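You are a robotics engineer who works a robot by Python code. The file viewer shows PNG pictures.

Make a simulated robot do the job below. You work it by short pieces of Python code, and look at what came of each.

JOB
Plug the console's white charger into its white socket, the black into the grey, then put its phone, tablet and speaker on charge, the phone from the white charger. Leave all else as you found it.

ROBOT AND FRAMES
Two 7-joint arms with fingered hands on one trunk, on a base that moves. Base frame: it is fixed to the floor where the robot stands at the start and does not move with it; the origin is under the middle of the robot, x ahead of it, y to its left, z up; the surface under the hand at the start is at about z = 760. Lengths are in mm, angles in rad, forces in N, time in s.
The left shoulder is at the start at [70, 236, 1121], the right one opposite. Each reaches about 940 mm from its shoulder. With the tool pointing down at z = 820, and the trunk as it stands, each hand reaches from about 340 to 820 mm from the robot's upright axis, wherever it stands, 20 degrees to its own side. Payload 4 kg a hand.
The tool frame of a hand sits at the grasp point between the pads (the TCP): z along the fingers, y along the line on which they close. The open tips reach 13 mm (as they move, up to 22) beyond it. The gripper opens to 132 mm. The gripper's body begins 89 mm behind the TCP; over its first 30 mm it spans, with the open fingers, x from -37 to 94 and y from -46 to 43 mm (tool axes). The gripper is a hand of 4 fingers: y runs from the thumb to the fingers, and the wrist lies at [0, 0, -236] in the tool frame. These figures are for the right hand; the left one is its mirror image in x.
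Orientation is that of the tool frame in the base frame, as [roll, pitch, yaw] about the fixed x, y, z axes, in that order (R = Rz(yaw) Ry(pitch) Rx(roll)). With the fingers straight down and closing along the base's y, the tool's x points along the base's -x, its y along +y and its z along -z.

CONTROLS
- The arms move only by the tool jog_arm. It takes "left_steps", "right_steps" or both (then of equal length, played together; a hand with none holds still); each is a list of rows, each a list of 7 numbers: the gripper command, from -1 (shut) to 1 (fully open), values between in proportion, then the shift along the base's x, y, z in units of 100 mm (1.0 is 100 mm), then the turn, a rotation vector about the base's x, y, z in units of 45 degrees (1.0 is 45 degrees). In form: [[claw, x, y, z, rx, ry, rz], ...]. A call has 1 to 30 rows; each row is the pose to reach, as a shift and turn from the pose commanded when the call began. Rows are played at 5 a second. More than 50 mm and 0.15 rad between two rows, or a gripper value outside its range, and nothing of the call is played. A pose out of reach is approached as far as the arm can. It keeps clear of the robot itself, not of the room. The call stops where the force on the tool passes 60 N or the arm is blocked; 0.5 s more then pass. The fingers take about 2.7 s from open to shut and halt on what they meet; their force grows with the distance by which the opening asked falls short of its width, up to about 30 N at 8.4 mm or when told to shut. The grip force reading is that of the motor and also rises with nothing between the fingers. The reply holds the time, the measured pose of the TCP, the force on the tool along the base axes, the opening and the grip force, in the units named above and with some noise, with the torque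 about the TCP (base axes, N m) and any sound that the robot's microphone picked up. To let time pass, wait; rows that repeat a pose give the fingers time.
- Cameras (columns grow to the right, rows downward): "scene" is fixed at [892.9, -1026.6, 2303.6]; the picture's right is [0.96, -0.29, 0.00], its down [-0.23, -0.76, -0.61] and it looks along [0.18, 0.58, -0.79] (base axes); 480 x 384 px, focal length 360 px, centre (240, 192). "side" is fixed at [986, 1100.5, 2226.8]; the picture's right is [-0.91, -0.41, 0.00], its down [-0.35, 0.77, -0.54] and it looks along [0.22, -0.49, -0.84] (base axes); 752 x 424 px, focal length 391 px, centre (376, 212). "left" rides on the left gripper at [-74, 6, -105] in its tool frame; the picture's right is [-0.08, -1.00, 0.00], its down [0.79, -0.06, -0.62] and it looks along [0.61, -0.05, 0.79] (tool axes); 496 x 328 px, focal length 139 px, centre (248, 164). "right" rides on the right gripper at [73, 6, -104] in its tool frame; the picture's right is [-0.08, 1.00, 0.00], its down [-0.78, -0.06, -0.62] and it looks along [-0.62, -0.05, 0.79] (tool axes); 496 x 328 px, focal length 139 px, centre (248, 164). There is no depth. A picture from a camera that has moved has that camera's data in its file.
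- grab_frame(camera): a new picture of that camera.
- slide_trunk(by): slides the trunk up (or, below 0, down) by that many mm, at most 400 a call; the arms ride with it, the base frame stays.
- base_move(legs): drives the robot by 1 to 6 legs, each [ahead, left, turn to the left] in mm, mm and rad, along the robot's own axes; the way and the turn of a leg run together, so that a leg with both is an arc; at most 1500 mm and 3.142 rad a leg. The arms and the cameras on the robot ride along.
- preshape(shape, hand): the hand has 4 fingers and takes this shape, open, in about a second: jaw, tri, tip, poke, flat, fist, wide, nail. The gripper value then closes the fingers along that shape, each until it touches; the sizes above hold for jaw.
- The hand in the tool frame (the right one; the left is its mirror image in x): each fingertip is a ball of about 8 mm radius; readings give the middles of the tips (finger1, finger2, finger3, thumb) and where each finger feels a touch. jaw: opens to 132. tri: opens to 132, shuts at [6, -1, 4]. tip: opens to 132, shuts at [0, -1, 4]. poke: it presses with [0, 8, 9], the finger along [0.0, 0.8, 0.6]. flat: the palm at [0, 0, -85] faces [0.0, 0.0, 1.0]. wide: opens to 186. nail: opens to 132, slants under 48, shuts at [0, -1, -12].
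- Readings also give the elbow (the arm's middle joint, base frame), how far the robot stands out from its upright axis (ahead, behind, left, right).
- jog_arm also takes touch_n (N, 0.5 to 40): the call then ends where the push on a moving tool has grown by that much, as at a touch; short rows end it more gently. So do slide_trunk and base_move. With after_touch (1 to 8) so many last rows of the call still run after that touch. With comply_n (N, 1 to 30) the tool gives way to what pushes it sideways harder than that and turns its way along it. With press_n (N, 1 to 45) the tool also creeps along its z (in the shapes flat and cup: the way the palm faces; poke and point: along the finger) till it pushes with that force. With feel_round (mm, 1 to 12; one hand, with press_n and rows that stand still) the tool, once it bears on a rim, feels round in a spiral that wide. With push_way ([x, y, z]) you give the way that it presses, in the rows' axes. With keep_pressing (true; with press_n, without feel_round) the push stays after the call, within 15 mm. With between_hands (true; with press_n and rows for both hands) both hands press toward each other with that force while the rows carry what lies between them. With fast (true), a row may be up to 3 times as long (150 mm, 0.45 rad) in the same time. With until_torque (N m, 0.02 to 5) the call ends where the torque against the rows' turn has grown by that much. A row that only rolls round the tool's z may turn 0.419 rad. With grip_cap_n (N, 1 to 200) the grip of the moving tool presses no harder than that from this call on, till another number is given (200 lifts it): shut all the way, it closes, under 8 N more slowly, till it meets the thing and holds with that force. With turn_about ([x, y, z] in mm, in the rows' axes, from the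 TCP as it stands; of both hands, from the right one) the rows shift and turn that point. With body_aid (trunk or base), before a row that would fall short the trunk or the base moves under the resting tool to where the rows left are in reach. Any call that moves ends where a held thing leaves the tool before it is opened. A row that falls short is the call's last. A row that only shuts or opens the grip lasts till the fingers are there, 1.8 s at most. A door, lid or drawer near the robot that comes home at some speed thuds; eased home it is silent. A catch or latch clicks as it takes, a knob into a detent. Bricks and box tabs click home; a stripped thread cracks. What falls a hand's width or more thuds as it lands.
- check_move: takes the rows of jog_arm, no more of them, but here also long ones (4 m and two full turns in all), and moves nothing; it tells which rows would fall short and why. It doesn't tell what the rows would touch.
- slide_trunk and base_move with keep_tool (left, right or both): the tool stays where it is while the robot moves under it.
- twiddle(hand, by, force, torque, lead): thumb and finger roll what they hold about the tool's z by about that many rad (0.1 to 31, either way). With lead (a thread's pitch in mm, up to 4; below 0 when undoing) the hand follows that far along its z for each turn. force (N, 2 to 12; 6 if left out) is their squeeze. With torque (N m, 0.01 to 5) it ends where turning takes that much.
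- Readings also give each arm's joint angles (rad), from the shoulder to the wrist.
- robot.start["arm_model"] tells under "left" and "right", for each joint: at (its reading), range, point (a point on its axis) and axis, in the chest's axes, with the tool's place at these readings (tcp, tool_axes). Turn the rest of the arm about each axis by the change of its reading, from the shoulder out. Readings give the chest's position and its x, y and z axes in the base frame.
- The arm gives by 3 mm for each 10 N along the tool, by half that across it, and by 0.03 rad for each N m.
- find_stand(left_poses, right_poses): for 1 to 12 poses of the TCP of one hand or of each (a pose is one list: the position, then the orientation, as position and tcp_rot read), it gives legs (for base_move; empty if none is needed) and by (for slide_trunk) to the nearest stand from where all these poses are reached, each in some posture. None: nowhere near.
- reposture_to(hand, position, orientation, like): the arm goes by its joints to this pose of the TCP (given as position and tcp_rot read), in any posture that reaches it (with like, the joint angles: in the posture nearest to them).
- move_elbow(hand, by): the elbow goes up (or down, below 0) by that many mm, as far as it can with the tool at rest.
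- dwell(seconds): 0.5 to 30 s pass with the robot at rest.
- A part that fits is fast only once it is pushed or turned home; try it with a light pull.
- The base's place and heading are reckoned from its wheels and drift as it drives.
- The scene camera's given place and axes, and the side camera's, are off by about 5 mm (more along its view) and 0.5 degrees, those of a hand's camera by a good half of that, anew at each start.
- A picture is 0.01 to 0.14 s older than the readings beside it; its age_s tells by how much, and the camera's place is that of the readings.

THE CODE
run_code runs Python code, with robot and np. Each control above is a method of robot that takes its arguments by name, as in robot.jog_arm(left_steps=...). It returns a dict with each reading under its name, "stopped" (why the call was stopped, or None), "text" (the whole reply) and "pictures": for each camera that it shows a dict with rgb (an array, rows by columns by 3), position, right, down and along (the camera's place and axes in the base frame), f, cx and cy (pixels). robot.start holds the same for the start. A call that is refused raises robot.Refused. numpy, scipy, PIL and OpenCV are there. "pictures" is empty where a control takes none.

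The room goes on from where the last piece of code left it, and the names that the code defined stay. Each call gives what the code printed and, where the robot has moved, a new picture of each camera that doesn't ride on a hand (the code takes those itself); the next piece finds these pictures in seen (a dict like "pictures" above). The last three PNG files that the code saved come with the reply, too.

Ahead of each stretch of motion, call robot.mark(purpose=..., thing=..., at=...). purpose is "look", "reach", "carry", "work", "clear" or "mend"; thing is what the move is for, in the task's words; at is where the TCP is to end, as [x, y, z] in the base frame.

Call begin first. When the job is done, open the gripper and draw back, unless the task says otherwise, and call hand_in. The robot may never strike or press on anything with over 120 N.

Request:
begin()

```text
The code runs in /workdir/runs/start0.
t: 0.0
left_position: [371.3, 177.6, 946.5]
left_tcp_rot: [-3.141, -0.001, 3.141]
left_force: [-0.1, 0.0, 0.1]
left_torque: [-0.01, -0.01, 0.01]
left_opening: 131.8
left_grasp_force: 0.0
left_shape: jaw
left_fingertips: [[-22.3, 74.0, 4.8], [0.8, 74.0, 4.9], [23.2, 74.2, 4.4], [-0.7, -76.3, 4.4]]
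left_joint angles: [2.161, 0.778, -1.709, 2.381, -1.459, 0.489, -1.541]
left_elbow: [298.1, 453.9, 1263.3]
right_position: [534.5, -162.8, 952.4]
right_tcp_rot: [3.141, -0.002, 3.141]
right_force: [-0.3, 0.5, 0.3]
right_torque: [0.0, 0.01, 0.02]
right_opening: 131.9
right_grasp_force: 0.0
right_shape: jaw
right_fingertips: [[22.8, 73.9, 4.7], [0.3, 73.9, 4.3], [-23.0, 74.3, 5.9], [0.4, -75.4, 4.5]]
right_joint angles: [2.112, 0.525, -1.902, 1.716, -1.461, 0.45, 1.138]
right_elbow: [346.1, -385.1, 1274.3]
trunk travel left (down, up): [-600.0, 340.0]
robot x, y, heading: [0.9, -0.8, -0.0]
stands out: [587.0, 288.0, 528.0, 460.0]
chest position: [4.4, 0.4, 1120.8]
chest axes: [[1.0, 0.0, -0.0034], [0.0, 1.0, -0.0003], [0.0034, 0.0003, 1.0]]
at 0 s; pictures: scene, side
```

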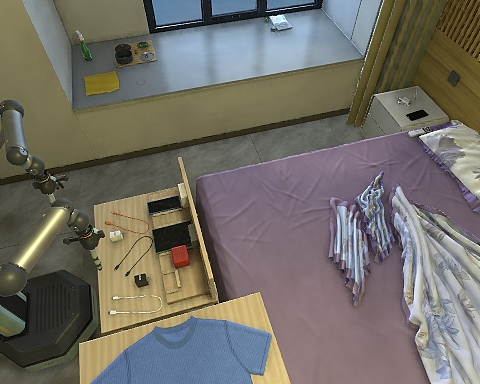

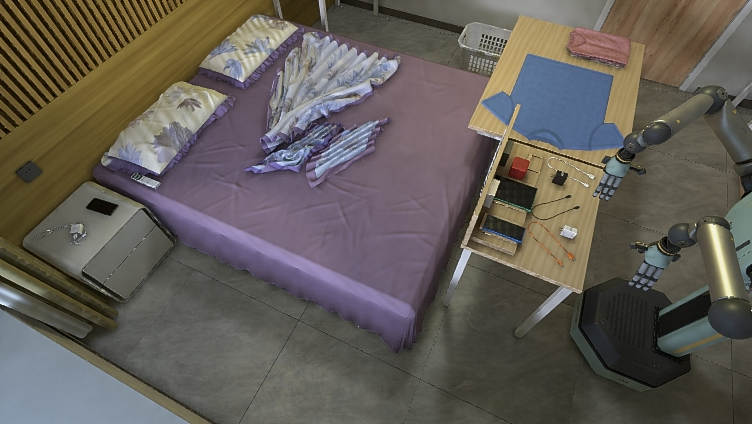

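```python
from PIL import Image
import json
print(robot.start.keys())
print(json.dumps(robot.start["arm_model"], default=lambda o: np.array(o).tolist()))
def up(p,box=None,s=4,name='a.png'):
    im=Image.fromarray(p['rgb'])
    if box: im=im.crop(box)
    im=im.resize((int(im.width*s),int(im.height*s)),Image.LANCZOS); im.save(name); return im
P={}
for c in ['scene','side','left','right']:
    r=robot.grab_frame(camera=c)
    P[c]=r['pictures'][c]
    print(c,{k:v for k,v in P[c].items() if k!='rgb'})
up(P['side'],(450,100,640,300),6,'side.png')
up(P['left'],None,3,'left.png')
up(P['right'],None,3,'right.png')
```

```text
dict_keys(['stopped', 'text', 't', 'left_position', 'left_tcp_rot', 'left_force', 'left_torque', 'left_opening', 'left_grasp_force', 'left_shape', 'left_fingertips', 'left_joint angles', 'left_elbow', 'right_position', 'right_tcp_rot', 'right_force', 'right_torque', 'right_opening', 'right_grasp_force', 'right_shape', 'right_fingertips', 'right_joint angles', 'right_elbow', 'trunk travel left (down, up)', 'robot x, y, heading', 'stands out', 'chest position', 'chest axes', 'pictures', 'arm_model'])
{"left": {"at": [2.16072, 0.77859, -1.70868, 2.3808, -1.45944, 0.48782, -1.54043], "range": [[-1.15192, 2.96706], [-0.40143, 2.56563], [-2.56563, 2.56563], [0.03491, 2.51327], [-1.46608, 1.46608], [-2.00713, 2.00713], [-3.00197, 3.00197]], "point": [[66.2, 162.0, 0.5], [66.2, 235.2, 0.6], [127.7, 308.4, 42.1], [291.7, 457.0, 147.5], [325.9, 177.4, 134.6], [363.0, 176.4, 65.5], [363.3, 176.5, 10.5]], "axis": [[0.0, -1.0, -0.0003], [-0.5591, -0.0002, 0.8291], [-0.5903, -0.7021, -0.3982], [0.4737, 0.0981, -0.8752], [-0.8804, 0.0266, -0.4735], [0.0296, 0.9996, 0.0011], [-0.0055, -0.0009, 1.0]], "slides": [false, false, false, false, false, false, false], "tcp": [364.3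, 176.6, -170.8], "tool_axes": [[-1.0, -0.0007, -0.0055], [-0.0007, 1.0, 0.0009], [0.0055, 0.0009, -1.0]]}, "right": {"at": [2.1122, 0.52447, -1.90171, 1.71496, -1.46102, 0.4496, 1.13778], "range": [[-1.15192, 2.96706], [-0.40143, 2.56563], [-2.56563, 2.56563], [0.03491, 2.51327], [-1.46608, 1.46608], [-2.00713, 2.00713], [-3.00197, 3.00197]], "point": [[66.2, -162.5, 0.5], [66.2, -235.8, 0.4], [143.3, -288.0, 47.2], [341.3, -384.1, 155.2], [496.1, -148.8, 142.0], [527.4, -163.2, 71.5], [527.7, -163.2, 16.5]], "axis": [[0.0, -1.0, -0.0003], [0.5182, 0.0002, -0.8552], [0.7403, -0.5009, 0.4484], [-0.351, 0.2809, 0.8932], [0.815, -0.3781, 0.4392], [0.4199, 0.9076, 0.0022], [0.0056, -0.0001, -1.0]], "slides": [false, false, false, false, false, false, false], "tcp": [528.8, -163.2, -164.8], "tool_axes": [[-1.0, 0.0003, -0.0056], [0.0003, 1.0, -0.0001], [0.0056, -0.0001, -1.0]]}}
scene {'position': array([  892.9, -1026.6,  2303.6]), 'right': array([ 0.9558, -0.2939,  0.    ]), 'down': array([-0.2329, -0.7575, -0.6098]), 'along': array([ 0.1792,  0.5829, -0.7925]), 'f': 360.5, 'cx': 240.0, 'cy': 192.0, 'age_s': 0.105}
side {'position': array([ 986. , 1100.5, 2226.8]), 'right': array([-0.9113, -0.4118,  0.    ]), 'down': array([-0.3458,  0.7653, -0.5429]), 'along': array([ 0.2236, -0.4948, -0.8398]), 'f': 390.6, 'cx': 376.0, 'cy': 212.0, 'age_s': 0.105}
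left {'position': array([ 444.3,  183.3, 1052. ]), 'right': array([ 7.790e-02, -9.969e-01, -3.000e-04]), 'down': array([-0.784 , -0.0615,  0.6178]), 'along': array([-0.6159, -0.0479, -0.7863]), 'f': 139.1, 'cx': 248.0, 'cy': 164.0, 'age_s': 0.124}
right {'position': array([ 463.5, -156.4, 1056.4]), 'right': array([0.0766, 0.9971, 0.    ]), 'down': array([ 0.7864, -0.0603,  0.6147]), 'along': array([ 0.6129, -0.0471, -0.7888]), 'f': 139.1, 'cx': 248.0, 'cy': 164.0, 'age_s': 0.113}
at 0 s; pictures: side.png, left.png, right.png
```

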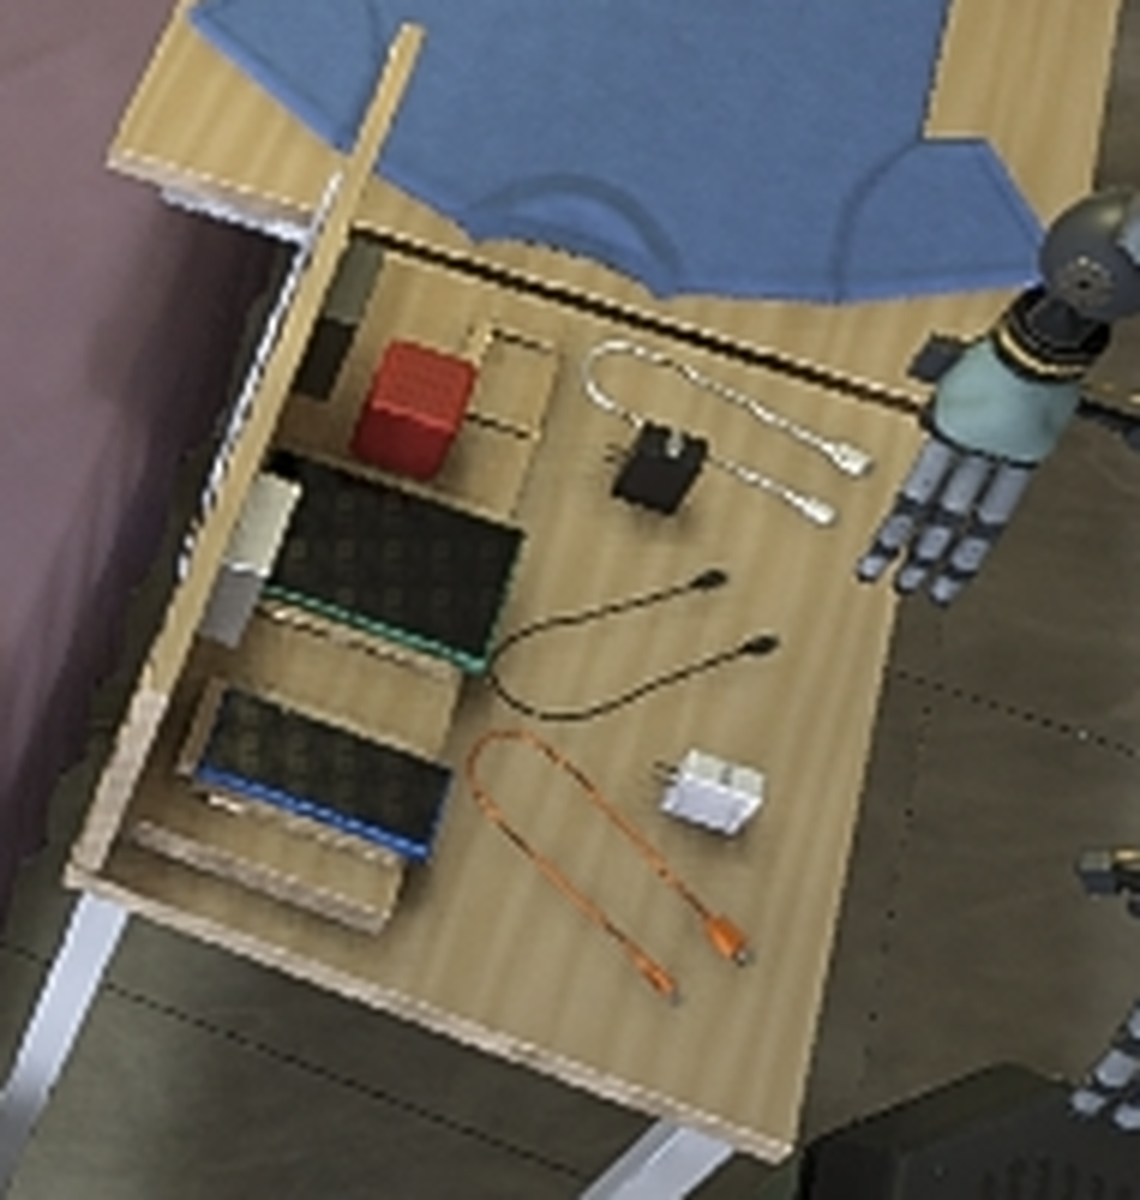

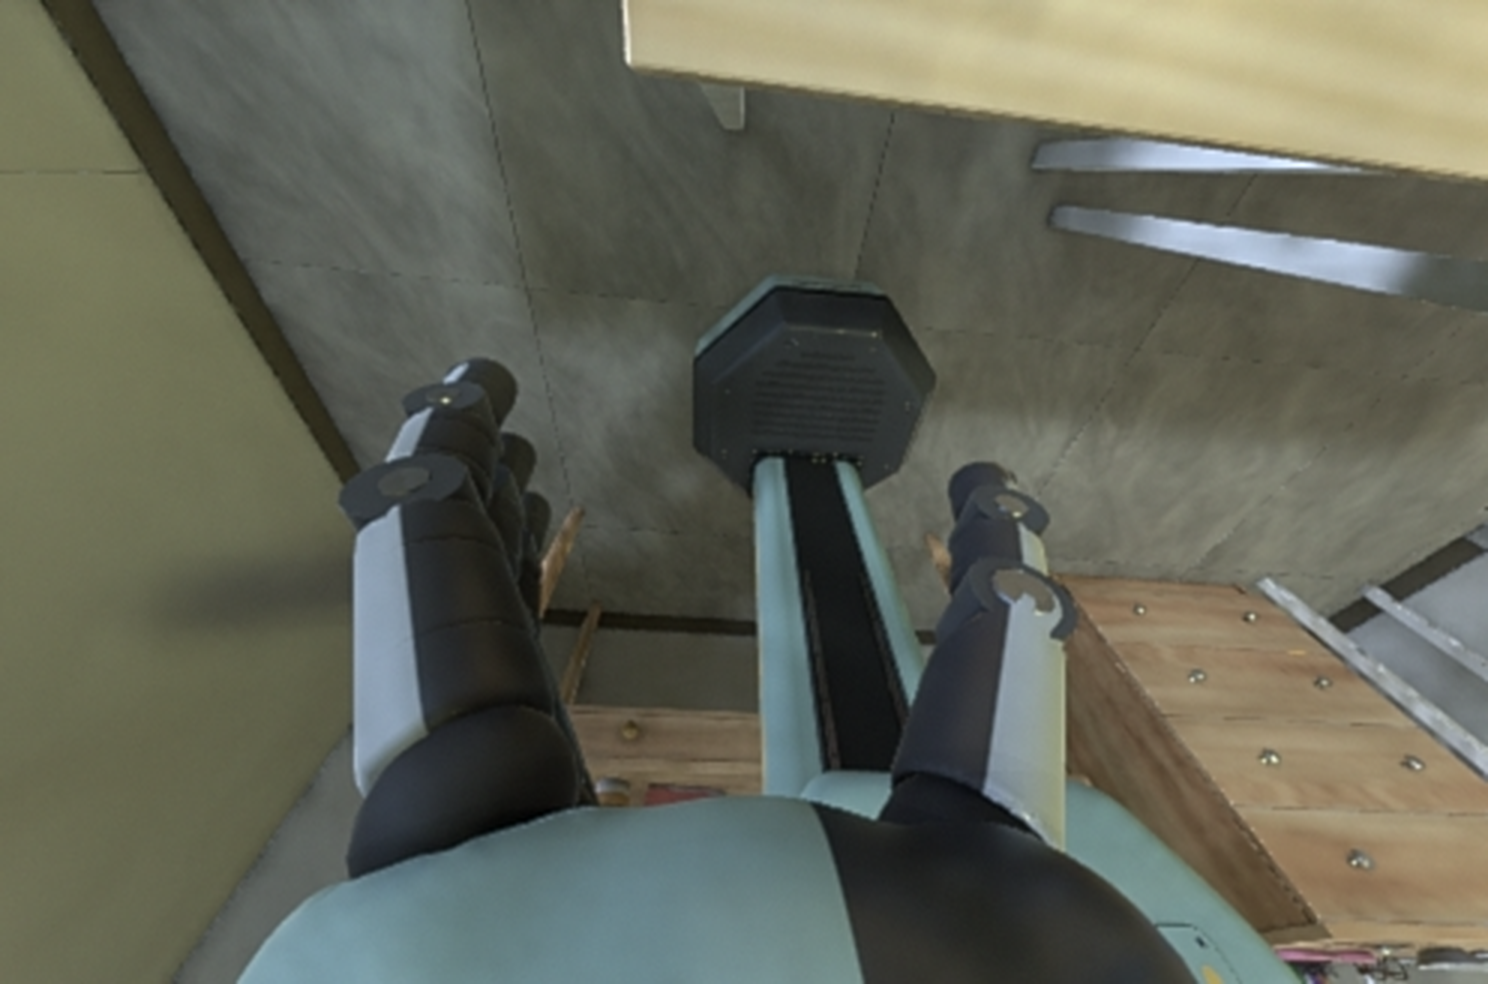

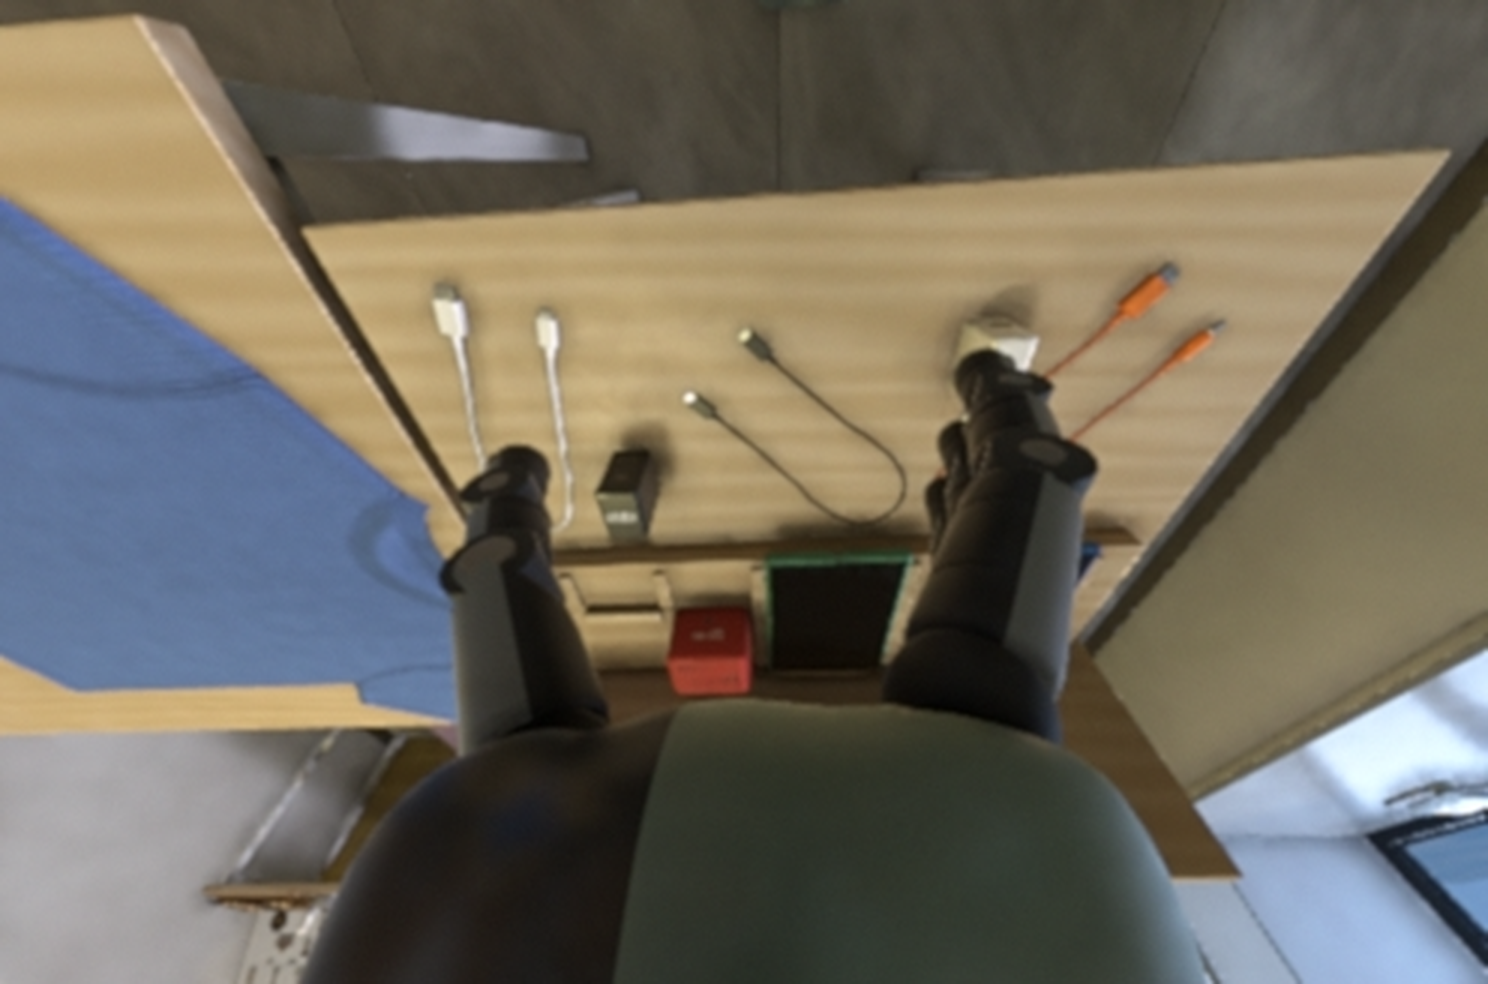

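```python
import cv2
from scipy.spatial.transform import Rotation as Rot
def grab(c,n=6):
    ps=[robot.grab_frame(camera=c)['pictures'][c] for _ in range(n)]
    p=dict(ps[-1]); p['rgb']=np.clip(np.mean([q['rgb'].astype(float) for q in ps],0),0,255).round().astype(np.uint8)
    for k in ['position','right','down','along']:
        p[k]=np.mean([np.array(q[k],float) for q in ps],0)
    return p
def ray(p,u,v):
    d=np.array(p['along'])+(u-p['cx'])/p['f']*np.array(p['right'])+(v-p['cy'])/p['f']*np.array(p['down'])
    return np.array(p['position'],float),d/np.linalg.norm(d)
def onz(p,u,v,z):
    o,d=ray(p,u,v); return o+d*(z-o[2])/d[2]
def onx(p,u,v,x):
    o,d=ray(p,u,v); return o+d*(x-o[0])/d[0]
def proj(p,X):
    X=np.array(X,float)-p['position']; z=X@p['along']
    return np.stack([p['cx']+p['f']*(X@p['right'])/z,p['cy']+p['f']*(X@p['down'])/z],-1)
def tri(*obs):
    A=np.zeros((3,3));b=np.zeros(3)
    for p,u,v in obs:
        o,d=ray(p,u,v);M=np.eye(3)-np.outer(d,d);A+=M;b+=M@o
    X=np.linalg.solve(A,b)
    return X,[np.round(proj(p,X)-[u,v],1).tolist() for p,u,v in obs]
from PIL import ImageDraw
def zoom(p,box,s,name,grid=10,gamma=1.0,pts=None):
    a=p['rgb']
    if gamma!=1: a=(255*(a/255.)**gamma).astype(np.uint8)
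    im=Image.fromarray(a).crop(box); im=im.resize((int(im.width*s),int(im.height*s)),Image.BICUBIC)
    d=ImageDraw.Draw(im)
    if grid:
        for u in range((box[0]//grid+1)*grid,box[2],grid):
            x=(u-box[0])*s; d.line([(x,0),(x,8)],fill=(255,255,0)); d.text((x+2,8),str(u),fill=(255,255,0))
        for v in range((box[1]//grid+1)*grid,box[3],grid):
            y=(v-box[1])*s; d.line([(0,y),(8,y)],fill=(255,255,0)); d.text((10,y-5),str(v),fill=(255,255,0))
    if pts is not None:
        for q in pts:
            u,v=proj(p,q); x=(u-box[0])*s; y=(v-box[1])*s
            d.ellipse([x-2,y-2,x+2,y+2],fill=(255,0,255))
    im.save(name); return im
S0={c:grab(c,10) for c in ['scene','side','right']}
zoom(S0['scene'],(85,150,225,340),7,'scene.png')
zoom(S0['side'],(455,130,615,300),8,'side.png')
zoom(S0['right'],(130,70,420,240),5,'right.png',gamma=0.7)
```

```text
at 0 s; pictures: scene.png, side.png, right.png
```

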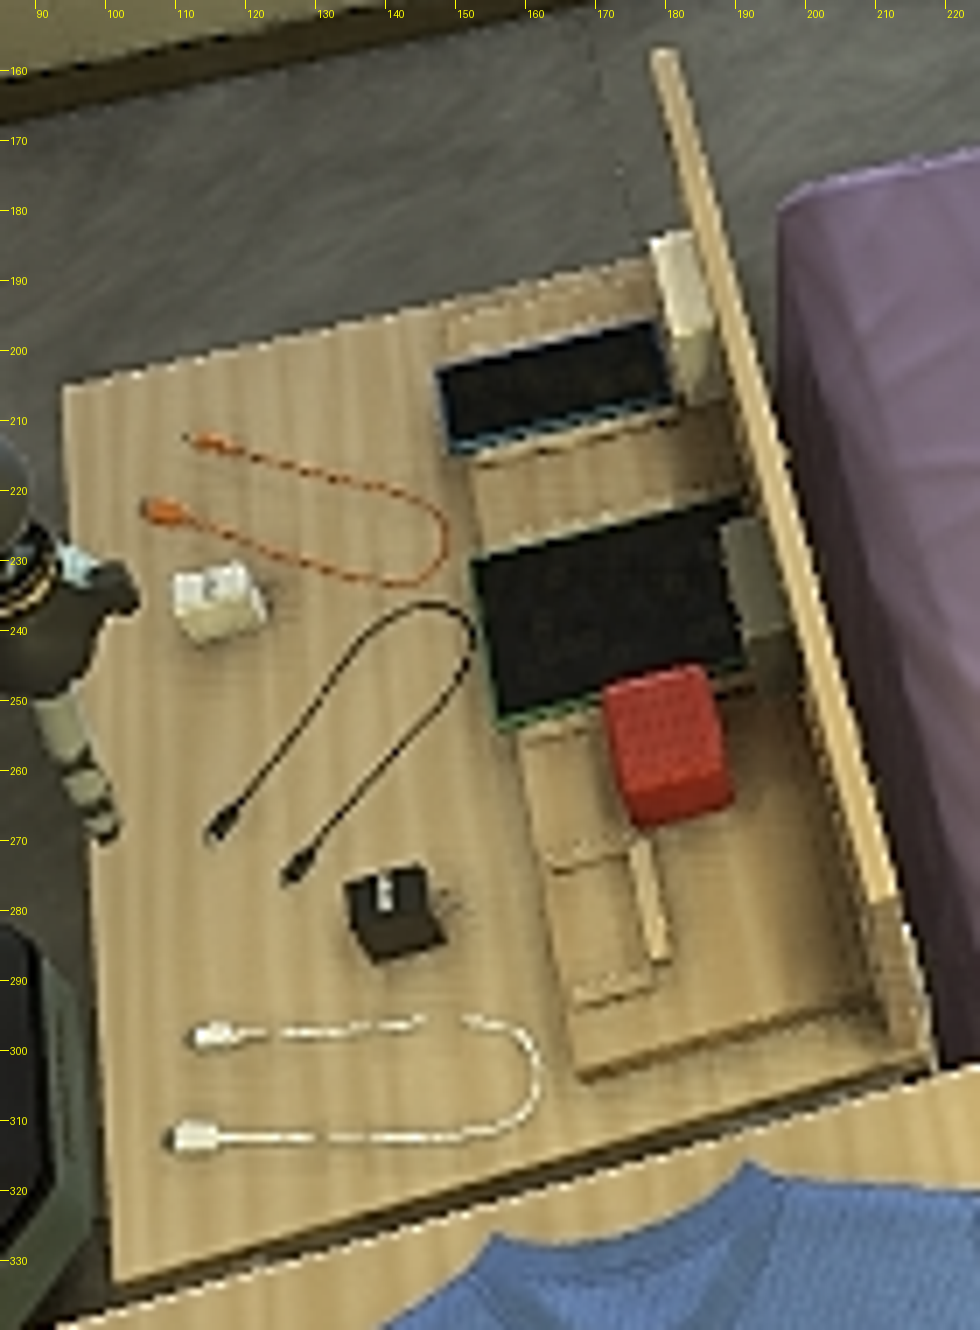

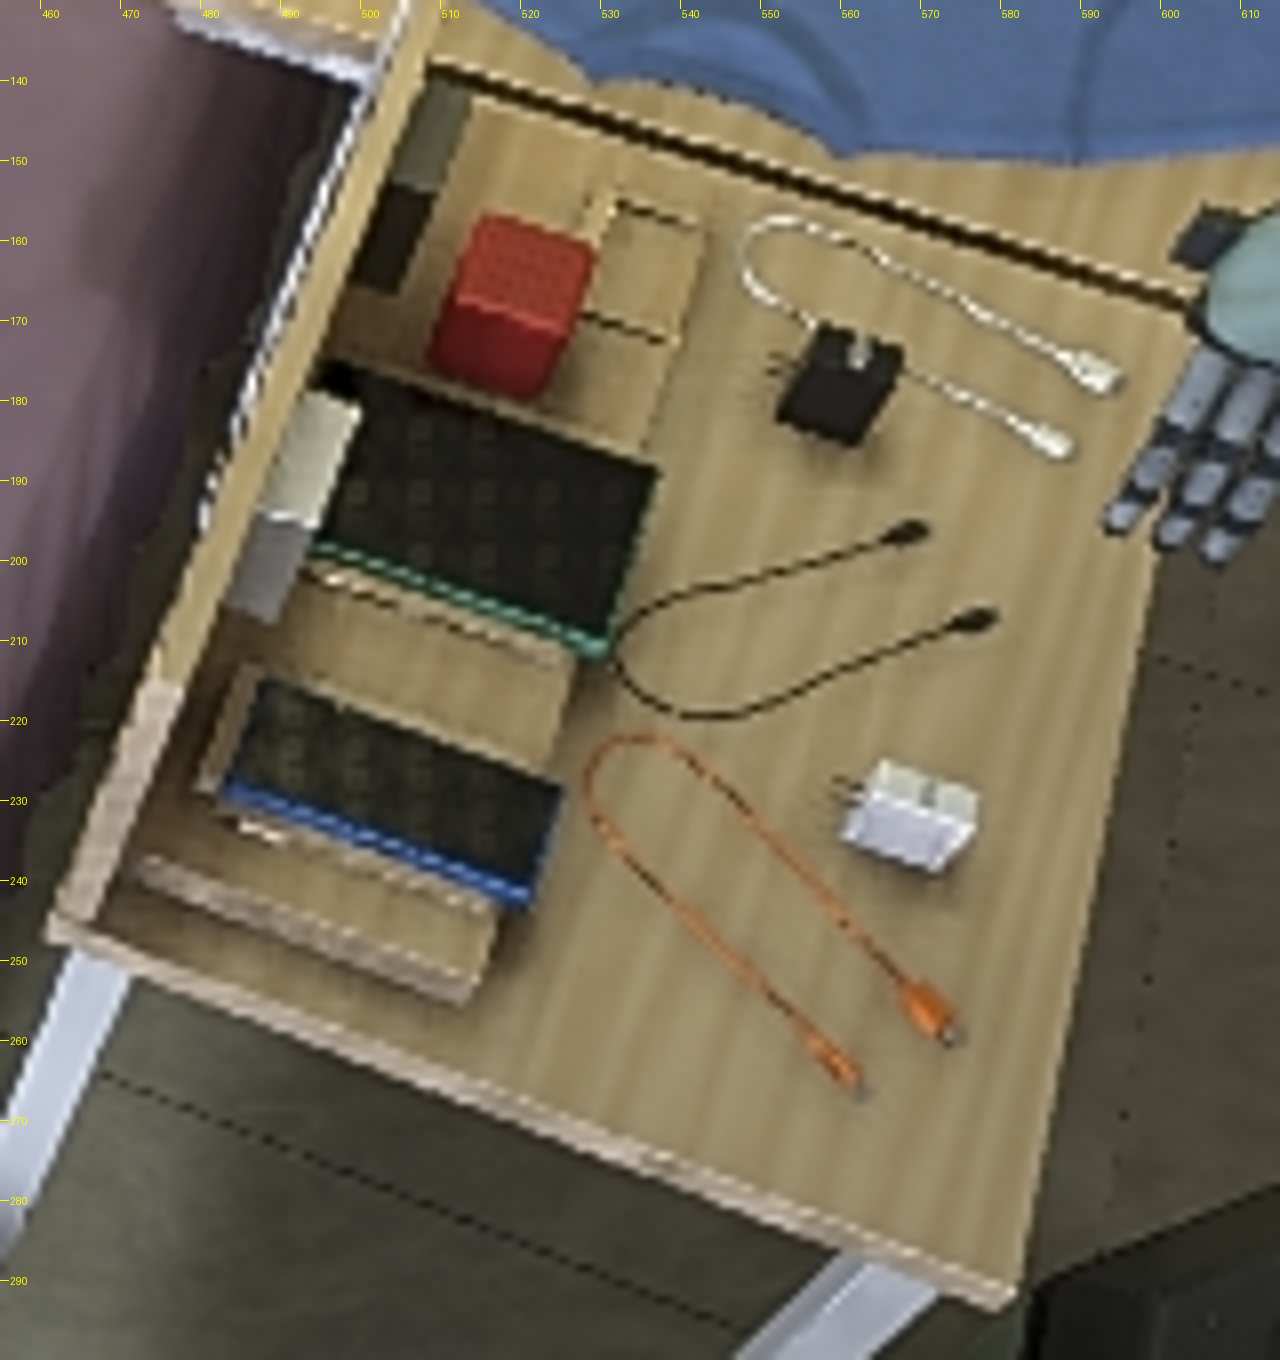

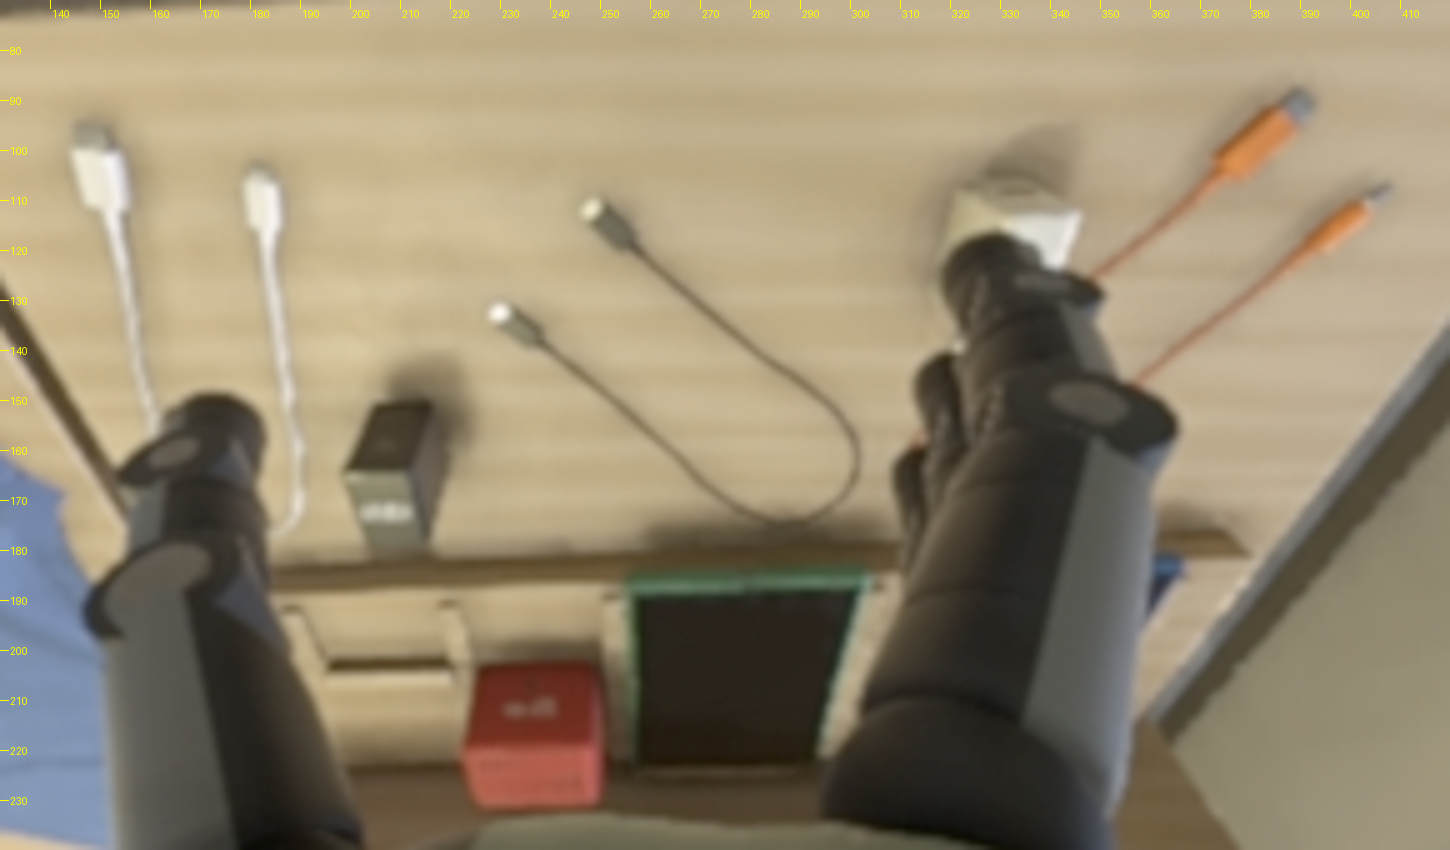

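```python
sc,sd,rt=S0['scene'],S0['side'],S0['right']
def A(x,y): return (sc,85+x/7,150+y/7)
def B(x,y): return (sd,455+x/8,130+y/8)
def C(x,y): return (rt,130+x/5,70+y/5)
def T(n,*o):
    X,e=tri(*o); print(n,X.round(1),e); return X
T('table near-left corner',A(63,387),B(1012,1297),(rt,1449/3,151/3))
T('table near-right corner',A(112,1282),(rt,304/3,229/3))
T('orange A',A(163,511),B(925,1008),C(1255,143))
T('orange small',A(210,442),B(832,1062),C(1338,228))
T('black1',A(222,823),B(975,621),C(614,227))
T('black2',A(298,866),B(908,532),C(520,327))
T('white A',A(195,1136),B(1088,370),C(101,180))
T('white small',A(215,1035),B(1048,440),C(264,205))
T('black charger port',A(385,891),B(860,350),C(385,511))
T('white charger port',A(211,586),B(928,793))
T('white socket top front left',A(651,239),B(318,519))
T('white socket top front right',A(671,333),B(360,403))
T('white socket bottom front?',A(683,404),B(277,622))
T('grey socket top front left',A(722,526),B(436,190))
T('grey socket top front right',A(745,640),B(471,96))
T('panel top left',A(662,48),B(165,685))
T('phone near left',A(436,370),B(528,893))
T('phone near right',A(450,446),B(562,788))
T('phone far left',A(655,318),B(227,778))
T('tablet near left',A(471,562),B(607,645),C(872,583))
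T('tablet near right',A(497,718),B(660,468),C(628,586))
T('speaker top near left',A(604,683),B(567,325),C(604,742))
T('speaker top near right',A(622,782),B(597,243),C(463,745))
T('speaker top far left',A(702,665),B(458,295),C(598,805))
T('shelf near right',A(578,1074),)if 0 else None
T('shelf near left',A(444,315),B(470,985),C(1248,553))
T('bay backstop l',A(640,843),B(590,250),C(452,676)) 
T('bay backstop r',A(661,960),B(608,200),C(328,677)) 
T('bay rail near l',A(553,866),B(672,338),C(448,603)) 
T('bay rail near r',A(575,995),B(695,222),C(290,610)) 
```

```text
table near-left corner [483.9 244.9 757.1] [[0.4, 1.0], [-0.8, -0.1], [8.3, -2.7]]
table near-right corner [ 472.4 -427.   756.5] [[0.1, -0.1], [-0.2, -0.2]]
orange A [548.9 104.4 764.8] [[0.5, 1.1], [-0.0, -0.1], [4.3, -0.4]]
orange small [586.8 156.  764.6] [[0.5, 1.0], [0.1, 0.1], [3.8, 0.0]]
black1 [ 563.5 -152.3  766.5] [[-0.2, 0.4], [0.0, -0.1], [0.8, 0.7]]
black2 [ 607.4 -198.2  766.1] [[-0.4, 0.5], [0.1, 0.2], [0.6, 1.2]]
white A [ 529.6 -358.2  767.8] [[-0.0, 0.1], [0.2, 0.5], [-0.5, 1.3]]
white small [ 544.8 -296.7  766.8] [[-0.5, 0.2], [-0.1, 0.4], [-0.1, 1.4]]
black charger port [ 667.7 -263.5  822.9] [[-0.4, 0.9], [0.1, 0.6], [0.7, 2.2]]
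white charger port [582.6   6.7 810.1] [[-0.2, 0.0], [-0.2, -0.1]]
white socket top front left [926.9  89.9 965. ] [[-0.0, -0.0], [-0.0, -0.0]]
white socket top front right [925.2   8.8 963. ] [[0.2, -0.0], [0.2, 0.1]]
white socket bottom front? [922.9  51.9 823.1] [[-0.1, 0.0], [-0.1, -0.1]]
grey socket top front left [ 925.3 -148.6  962.4] [[0.1, -0.0], [0.1, -0.0]]
grey socket top front right [ 922.8 -229.2  956.5] [[0.3, -0.1], [0.3, 0.1]]
panel top left [967.9 235.2 993.4] [[0.1, -0.0], [0.1, 0.0]]
phone near left [757.6 148.5 804.5] [[0.2, -0.0], [0.2, 0.0]]
phone near right [756.6  78.5 804.3] [[-0.0, -0.0], [-0.0, -0.0]]
phone far left [919.4 146.9 806.6] [[-0.0, -0.0], [-0.0, -0.0]]
tablet near left [754.3 -23.7 799.9] [[-0.2, 0.7], [-0.2, 0.1], [1.0, 0.8]]
tablet near right [ 751.3 -153.5  800.3] [[-0.4, 1.5], [0.0, 0.5], [1.6, 2.1]]
speaker top near left [ 826.9 -177.7  851.6] [[-0.3, 1.3], [-0.2, 2.0], [-0.4, 3.8]]
speaker top near right [ 824.4 -252.1  849.5] [[-0.2, 1.9], [0.1, 1.1], [1.2, 3.1]]
speaker top far left [ 890.1 -182.2  850.6] [[-0.3, 1.2], [-0.3, 0.7], [0.7, 1.9]]
shelf near left [769.7 201.3 782.2] [[0.7, 2.0], [-0.1, 0.3], [5.0, 1.6]]
bay backstop l [ 823.5 -273.1  809.3] [[-0.8, 1.4], [-0.7, 2.7], [-1.7, 4.5]]
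bay backstop r [ 821.9 -346.1  795.4] [[-0.6, 0.9], [-0.3, 0.3], [0.6, 1.1]]
bay rail near l [ 765.9 -260.2  789.9] [[-1.0, 0.9], [-0.7, 0.2], [0.5, 1.3]]
bay rail near r [ 767.1 -352.6  791. ] [[-0.3, 1.2], [0.3, 0.8], [0.8, 2.0]]
at 0 s; pictures: none, as the robot has not moved
```

```python
for n,(x,y) in dict(bl=(372,403),br=(432,401)).items(): print(n,onz(*C(x,y),760).round(1))
xb=onz(*C(400,402),760)[0]
for n,(x,y) in dict(tl=(345,474),tr=(411,472)).items(): print(n,onx(*C(x,y),xb).round(1))
zt=onx(*C(378,473),xb)[2]
for n,(x,y) in dict(fl=(369,553),fr=(428,550),port=(385,511)).items(): print(n,onz(*C(x,y),zt).round(1))
print('white')
for z in [805,810]:
  for n,o in dict(a=A(173,573),b=A(241,562),c=A(178,606),d=A(252,592),e=B(883,760),f=B(978,789),g=B(970,822),h=B(868,795)).items(): print(z,n,onz(*o,z).round(1))
print('white bottom',onz(*A(193,645),760).round(1),onz(*A(265,622),760).round(1),onz(*B(843,835),760).round(1),onz(*B(933,870),760).round(1))
print('black top')
for n,o in dict(a=A(345,884),b=A(421,865),c=A(352,925),d=A(428,905),e=B(822,322),f=B(905,348),g=B(890,385),h=B(810,358)).items(): print(n,onz(*o,820).round(1))
print('black bottom',onz(*A(373,965),760).round(1),onz(*A(447,943),760).round(1),onz(*B(777,420),760).round(1),onz(*B(855,448),760).round(1))
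print(robot.start['text'])
zoom(rt,(185,135,235,190),20,'a.png',gamma=0.5)
zoom(rt,(305,90,360,135),20,'b.png',gamma=1)
zoom(rt,(210,175,310,235),12,'c.png',gamma=0.7)
```

```text
bl [ 642.9 -280.1  760. ]
br [ 644.  -249.7  760. ]
tl [ 643.3 -277.8  817.2]
tr [ 643.3 -248.2  818.7]
fl [ 690.9 -280.1  818. ]
fr [ 691.1 -251.5  818. ]
port [ 665.2 -265.6  818. ]
white
805 a [558.3  28.4 805. ]
805 b [604.1  23.6 805. ]
805 c [5.594e+02 6.000e-01 8.050e+02]
805 d [608.9  -3.1 805. ]
805 e [605.2  -8.2 805. ]
805 f [556.5 -10.7 805. ]
805 g [557.2  11.6 805. ]
805 h [608.7  16.9 805. ]
810 a [559.5  24.9 810. ]
810 b [605.1  20.1 810. ]
810 c [560.5  -2.8 810. ]
810 d [609.9  -6.5 810. ]
810 e [606.6  -4.3 810. ]
810 f [558.   -6.8 810. ]
810 g [558.7  15.4 810. ]
810 h [610.1  20.7 810. ]
white bottom [556.8  -3.6 760. ] [6.067e+02 3.000e-01 7.600e+02] [604.7  13.6 760. ] [557.   15.6 760. ]
black top
a [ 646.1 -246.   820. ]
b [ 693.6 -247.2  820. ]
c [ 646.9 -274.8  820. ]
d [ 694.  -275.4  820. ]
e [ 691.8 -281.9  820. ]
f [ 645.1 -282.1  820. ]
g [ 648.3 -251.3  820. ]
h [ 693.3 -252.4  820. ]
black bottom [ 646.5 -275.7  760. ] [ 694.  -274.8  760. ] [ 690.  -255.2  760. ] [ 644.6 -253.2  760. ]
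t: 0.0
left_position: [371.3, 177.6, 946.5]
left_tcp_rot: [-3.141, -0.001, 3.141]
left_force: [-0.1, 0.0, 0.1]
left_torque: [-0.01, -0.01, 0.01]
left_opening: 131.8
left_grasp_force: 0.0
left_shape: jaw
left_fingertips: [[-22.3, 74.0, 4.8], [0.8, 74.0, 4.9], [23.2, 74.2, 4.4], [-0.7, -76.3, 4.4]]
left_joint angles: [2.161, 0.778, -1.709, 2.381, -1.459, 0.489, -1.541]
left_elbow: [298.1, 453.9, 1263.3]
right_position: [534.5, -162.8, 952.4]
right_tcp_rot: [3.141, -0.002, 3.141]
right_force: [-0.3, 0.5, 0.3]
right_torque: [0.0, 0.01, 0.02]
right_opening: 131.9
right_grasp_force: 0.0
right_shape: jaw
right_fingertips: [[22.8, 73.9, 4.7], [0.3, 73.9, 4.3], [-23.0, 74.3, 5.9], [0.4, -75.4, 4.5]]
right_joint angles: [2.112, 0.525, -1.902, 1.716, -1.461, 0.45, 1.138]
right_elbow: [346.1, -385.1, 1274.3]
trunk travel left (down, up): [-600.0, 340.0]
robot x, y, heading: [0.9, -0.8, -0.0]
stands out: [587.0, 288.0, 528.0, 460.0]
chest position: [4.4, 0.4, 1120.8]
chest axes: [[1.0, 0.0, -0.0034], [0.0, 1.0, -0.0003], [0.0034, 0.0003, 1.0]]
at 0 s; pictures: a.png, b.png, c.png
```

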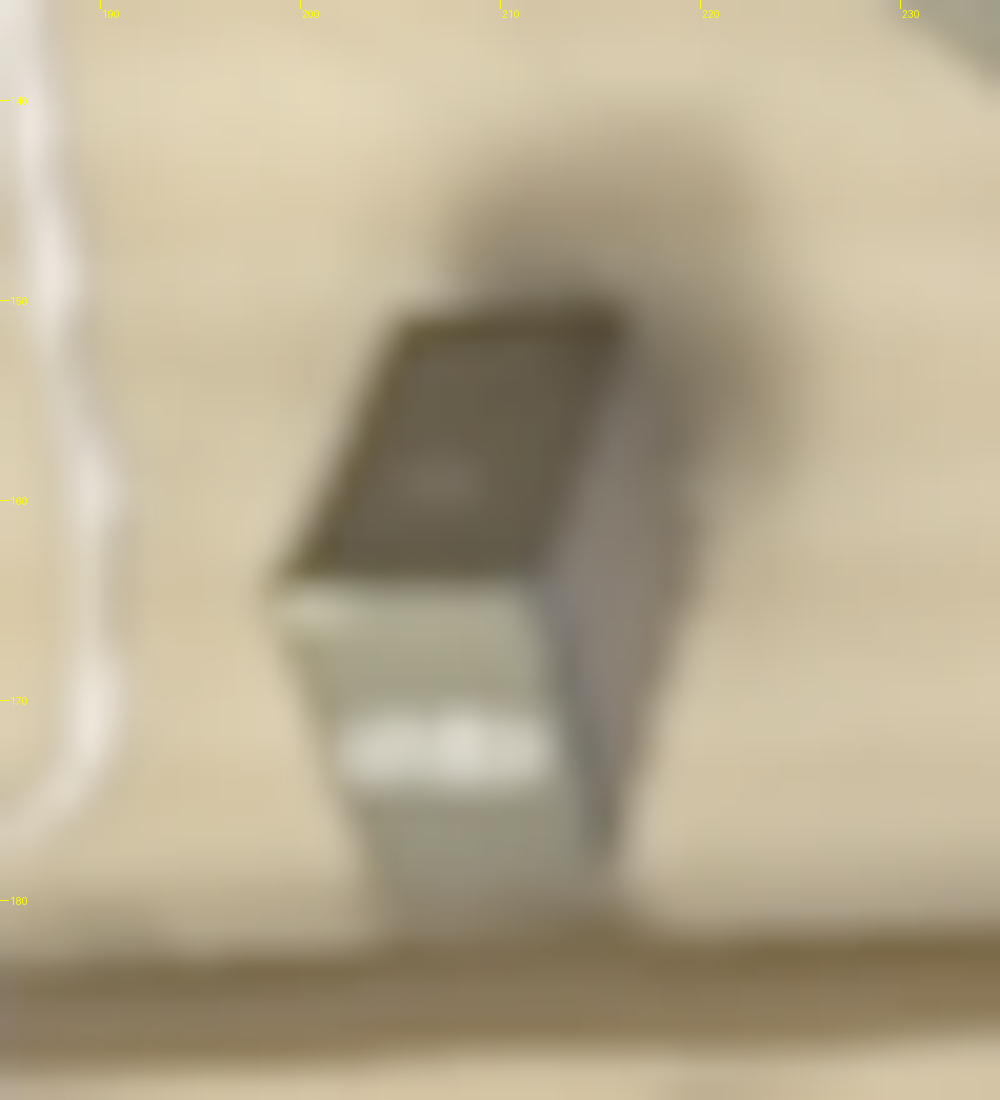

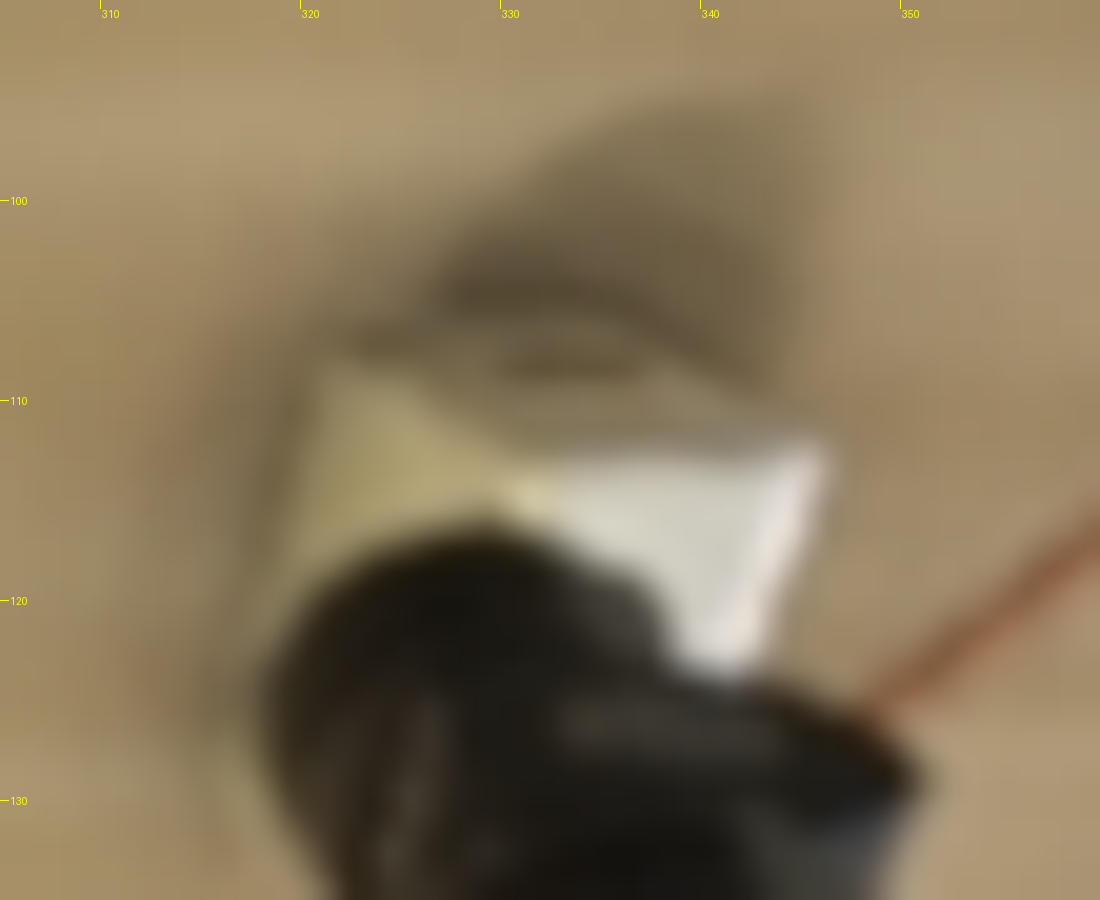

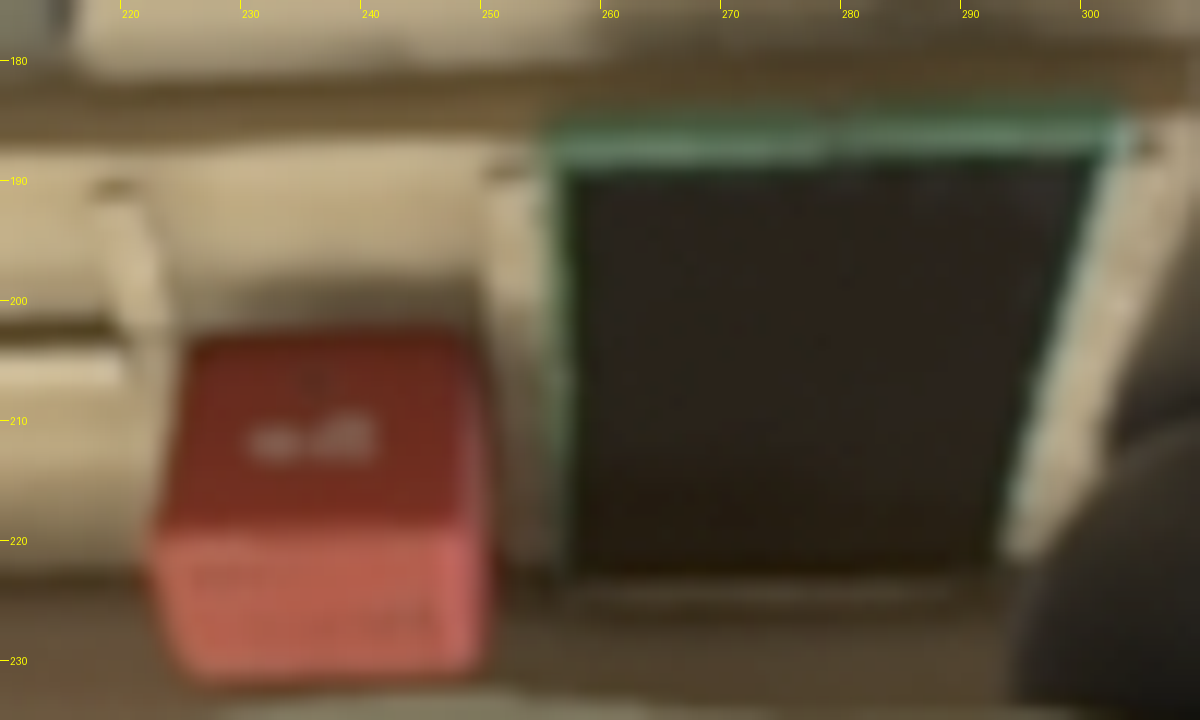

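```python
R0=np.array([[-1,0,0],[0,1,0],[0,0,-1.]])
def Rp(pitch=0,yaw=0,roll=0):
    return Rot.from_euler('z',yaw,degrees=True).as_matrix()@Rot.from_euler('x',roll,degrees=True).as_matrix()@Rot.from_euler('y',-pitch,degrees=True).as_matrix()@R0
def eul(R): return Rot.from_matrix(R).as_euler('xyz').tolist()
def Rm(e): return Rot.from_euler('xyz',e).as_matrix()
def pose(p,R): return list(map(float,p))+eul(R)
tests={
 'wc':pose([580,7,790],Rp(40)),'ws':pose([900,49,925],Rp(40)),'bc':pose([665,-265,792],Rp(40)),'gs':pose([900,-189,925],Rp(40)),
 'whiteA':pose([530,-358,765],Rp(0)),'orangeS':pose([587,156,765],Rp(0,20)),'phone':pose([740,113,800],Rp(0,180)),'usb':pose([860,49,925],Rp(0,180)),
}
for k,v in tests.items():
    r=robot.find_stand(right_poses=[v]); print(k,r['text'])
print(robot.find_stand(right_poses=list(tests.values()))['text'])
print(robot.find_stand(right_poses=list(tests.values())[:4])['text'])
```

```text
wc legs: []
by: 0.0
ws legs: [[150.0, 75.0, 0.0]]
by: 0.0
bc legs: []
by: 0.0
gs legs: [[150.0, 0.0, 0.0]]
by: 0.0
whiteA legs: []
by: 0.0
orangeS legs: [[75.0, 75.0, 0.0]]
by: 0.0
phone legs: [[150.0, 150.0, 0.0]]
by: 0.0
usb legs: [[225.0, 0.0, 0.0], [0.0, 0.0, 0.262]]
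by: 0.0
legs: [[225.0, 0.0, 0.0], [0.0, 0.0, 0.262]]
by: 100.0
legs: [[150.0, 75.0, 0.0]]
by: 0.0
at 0 s; pictures: scene, side
```

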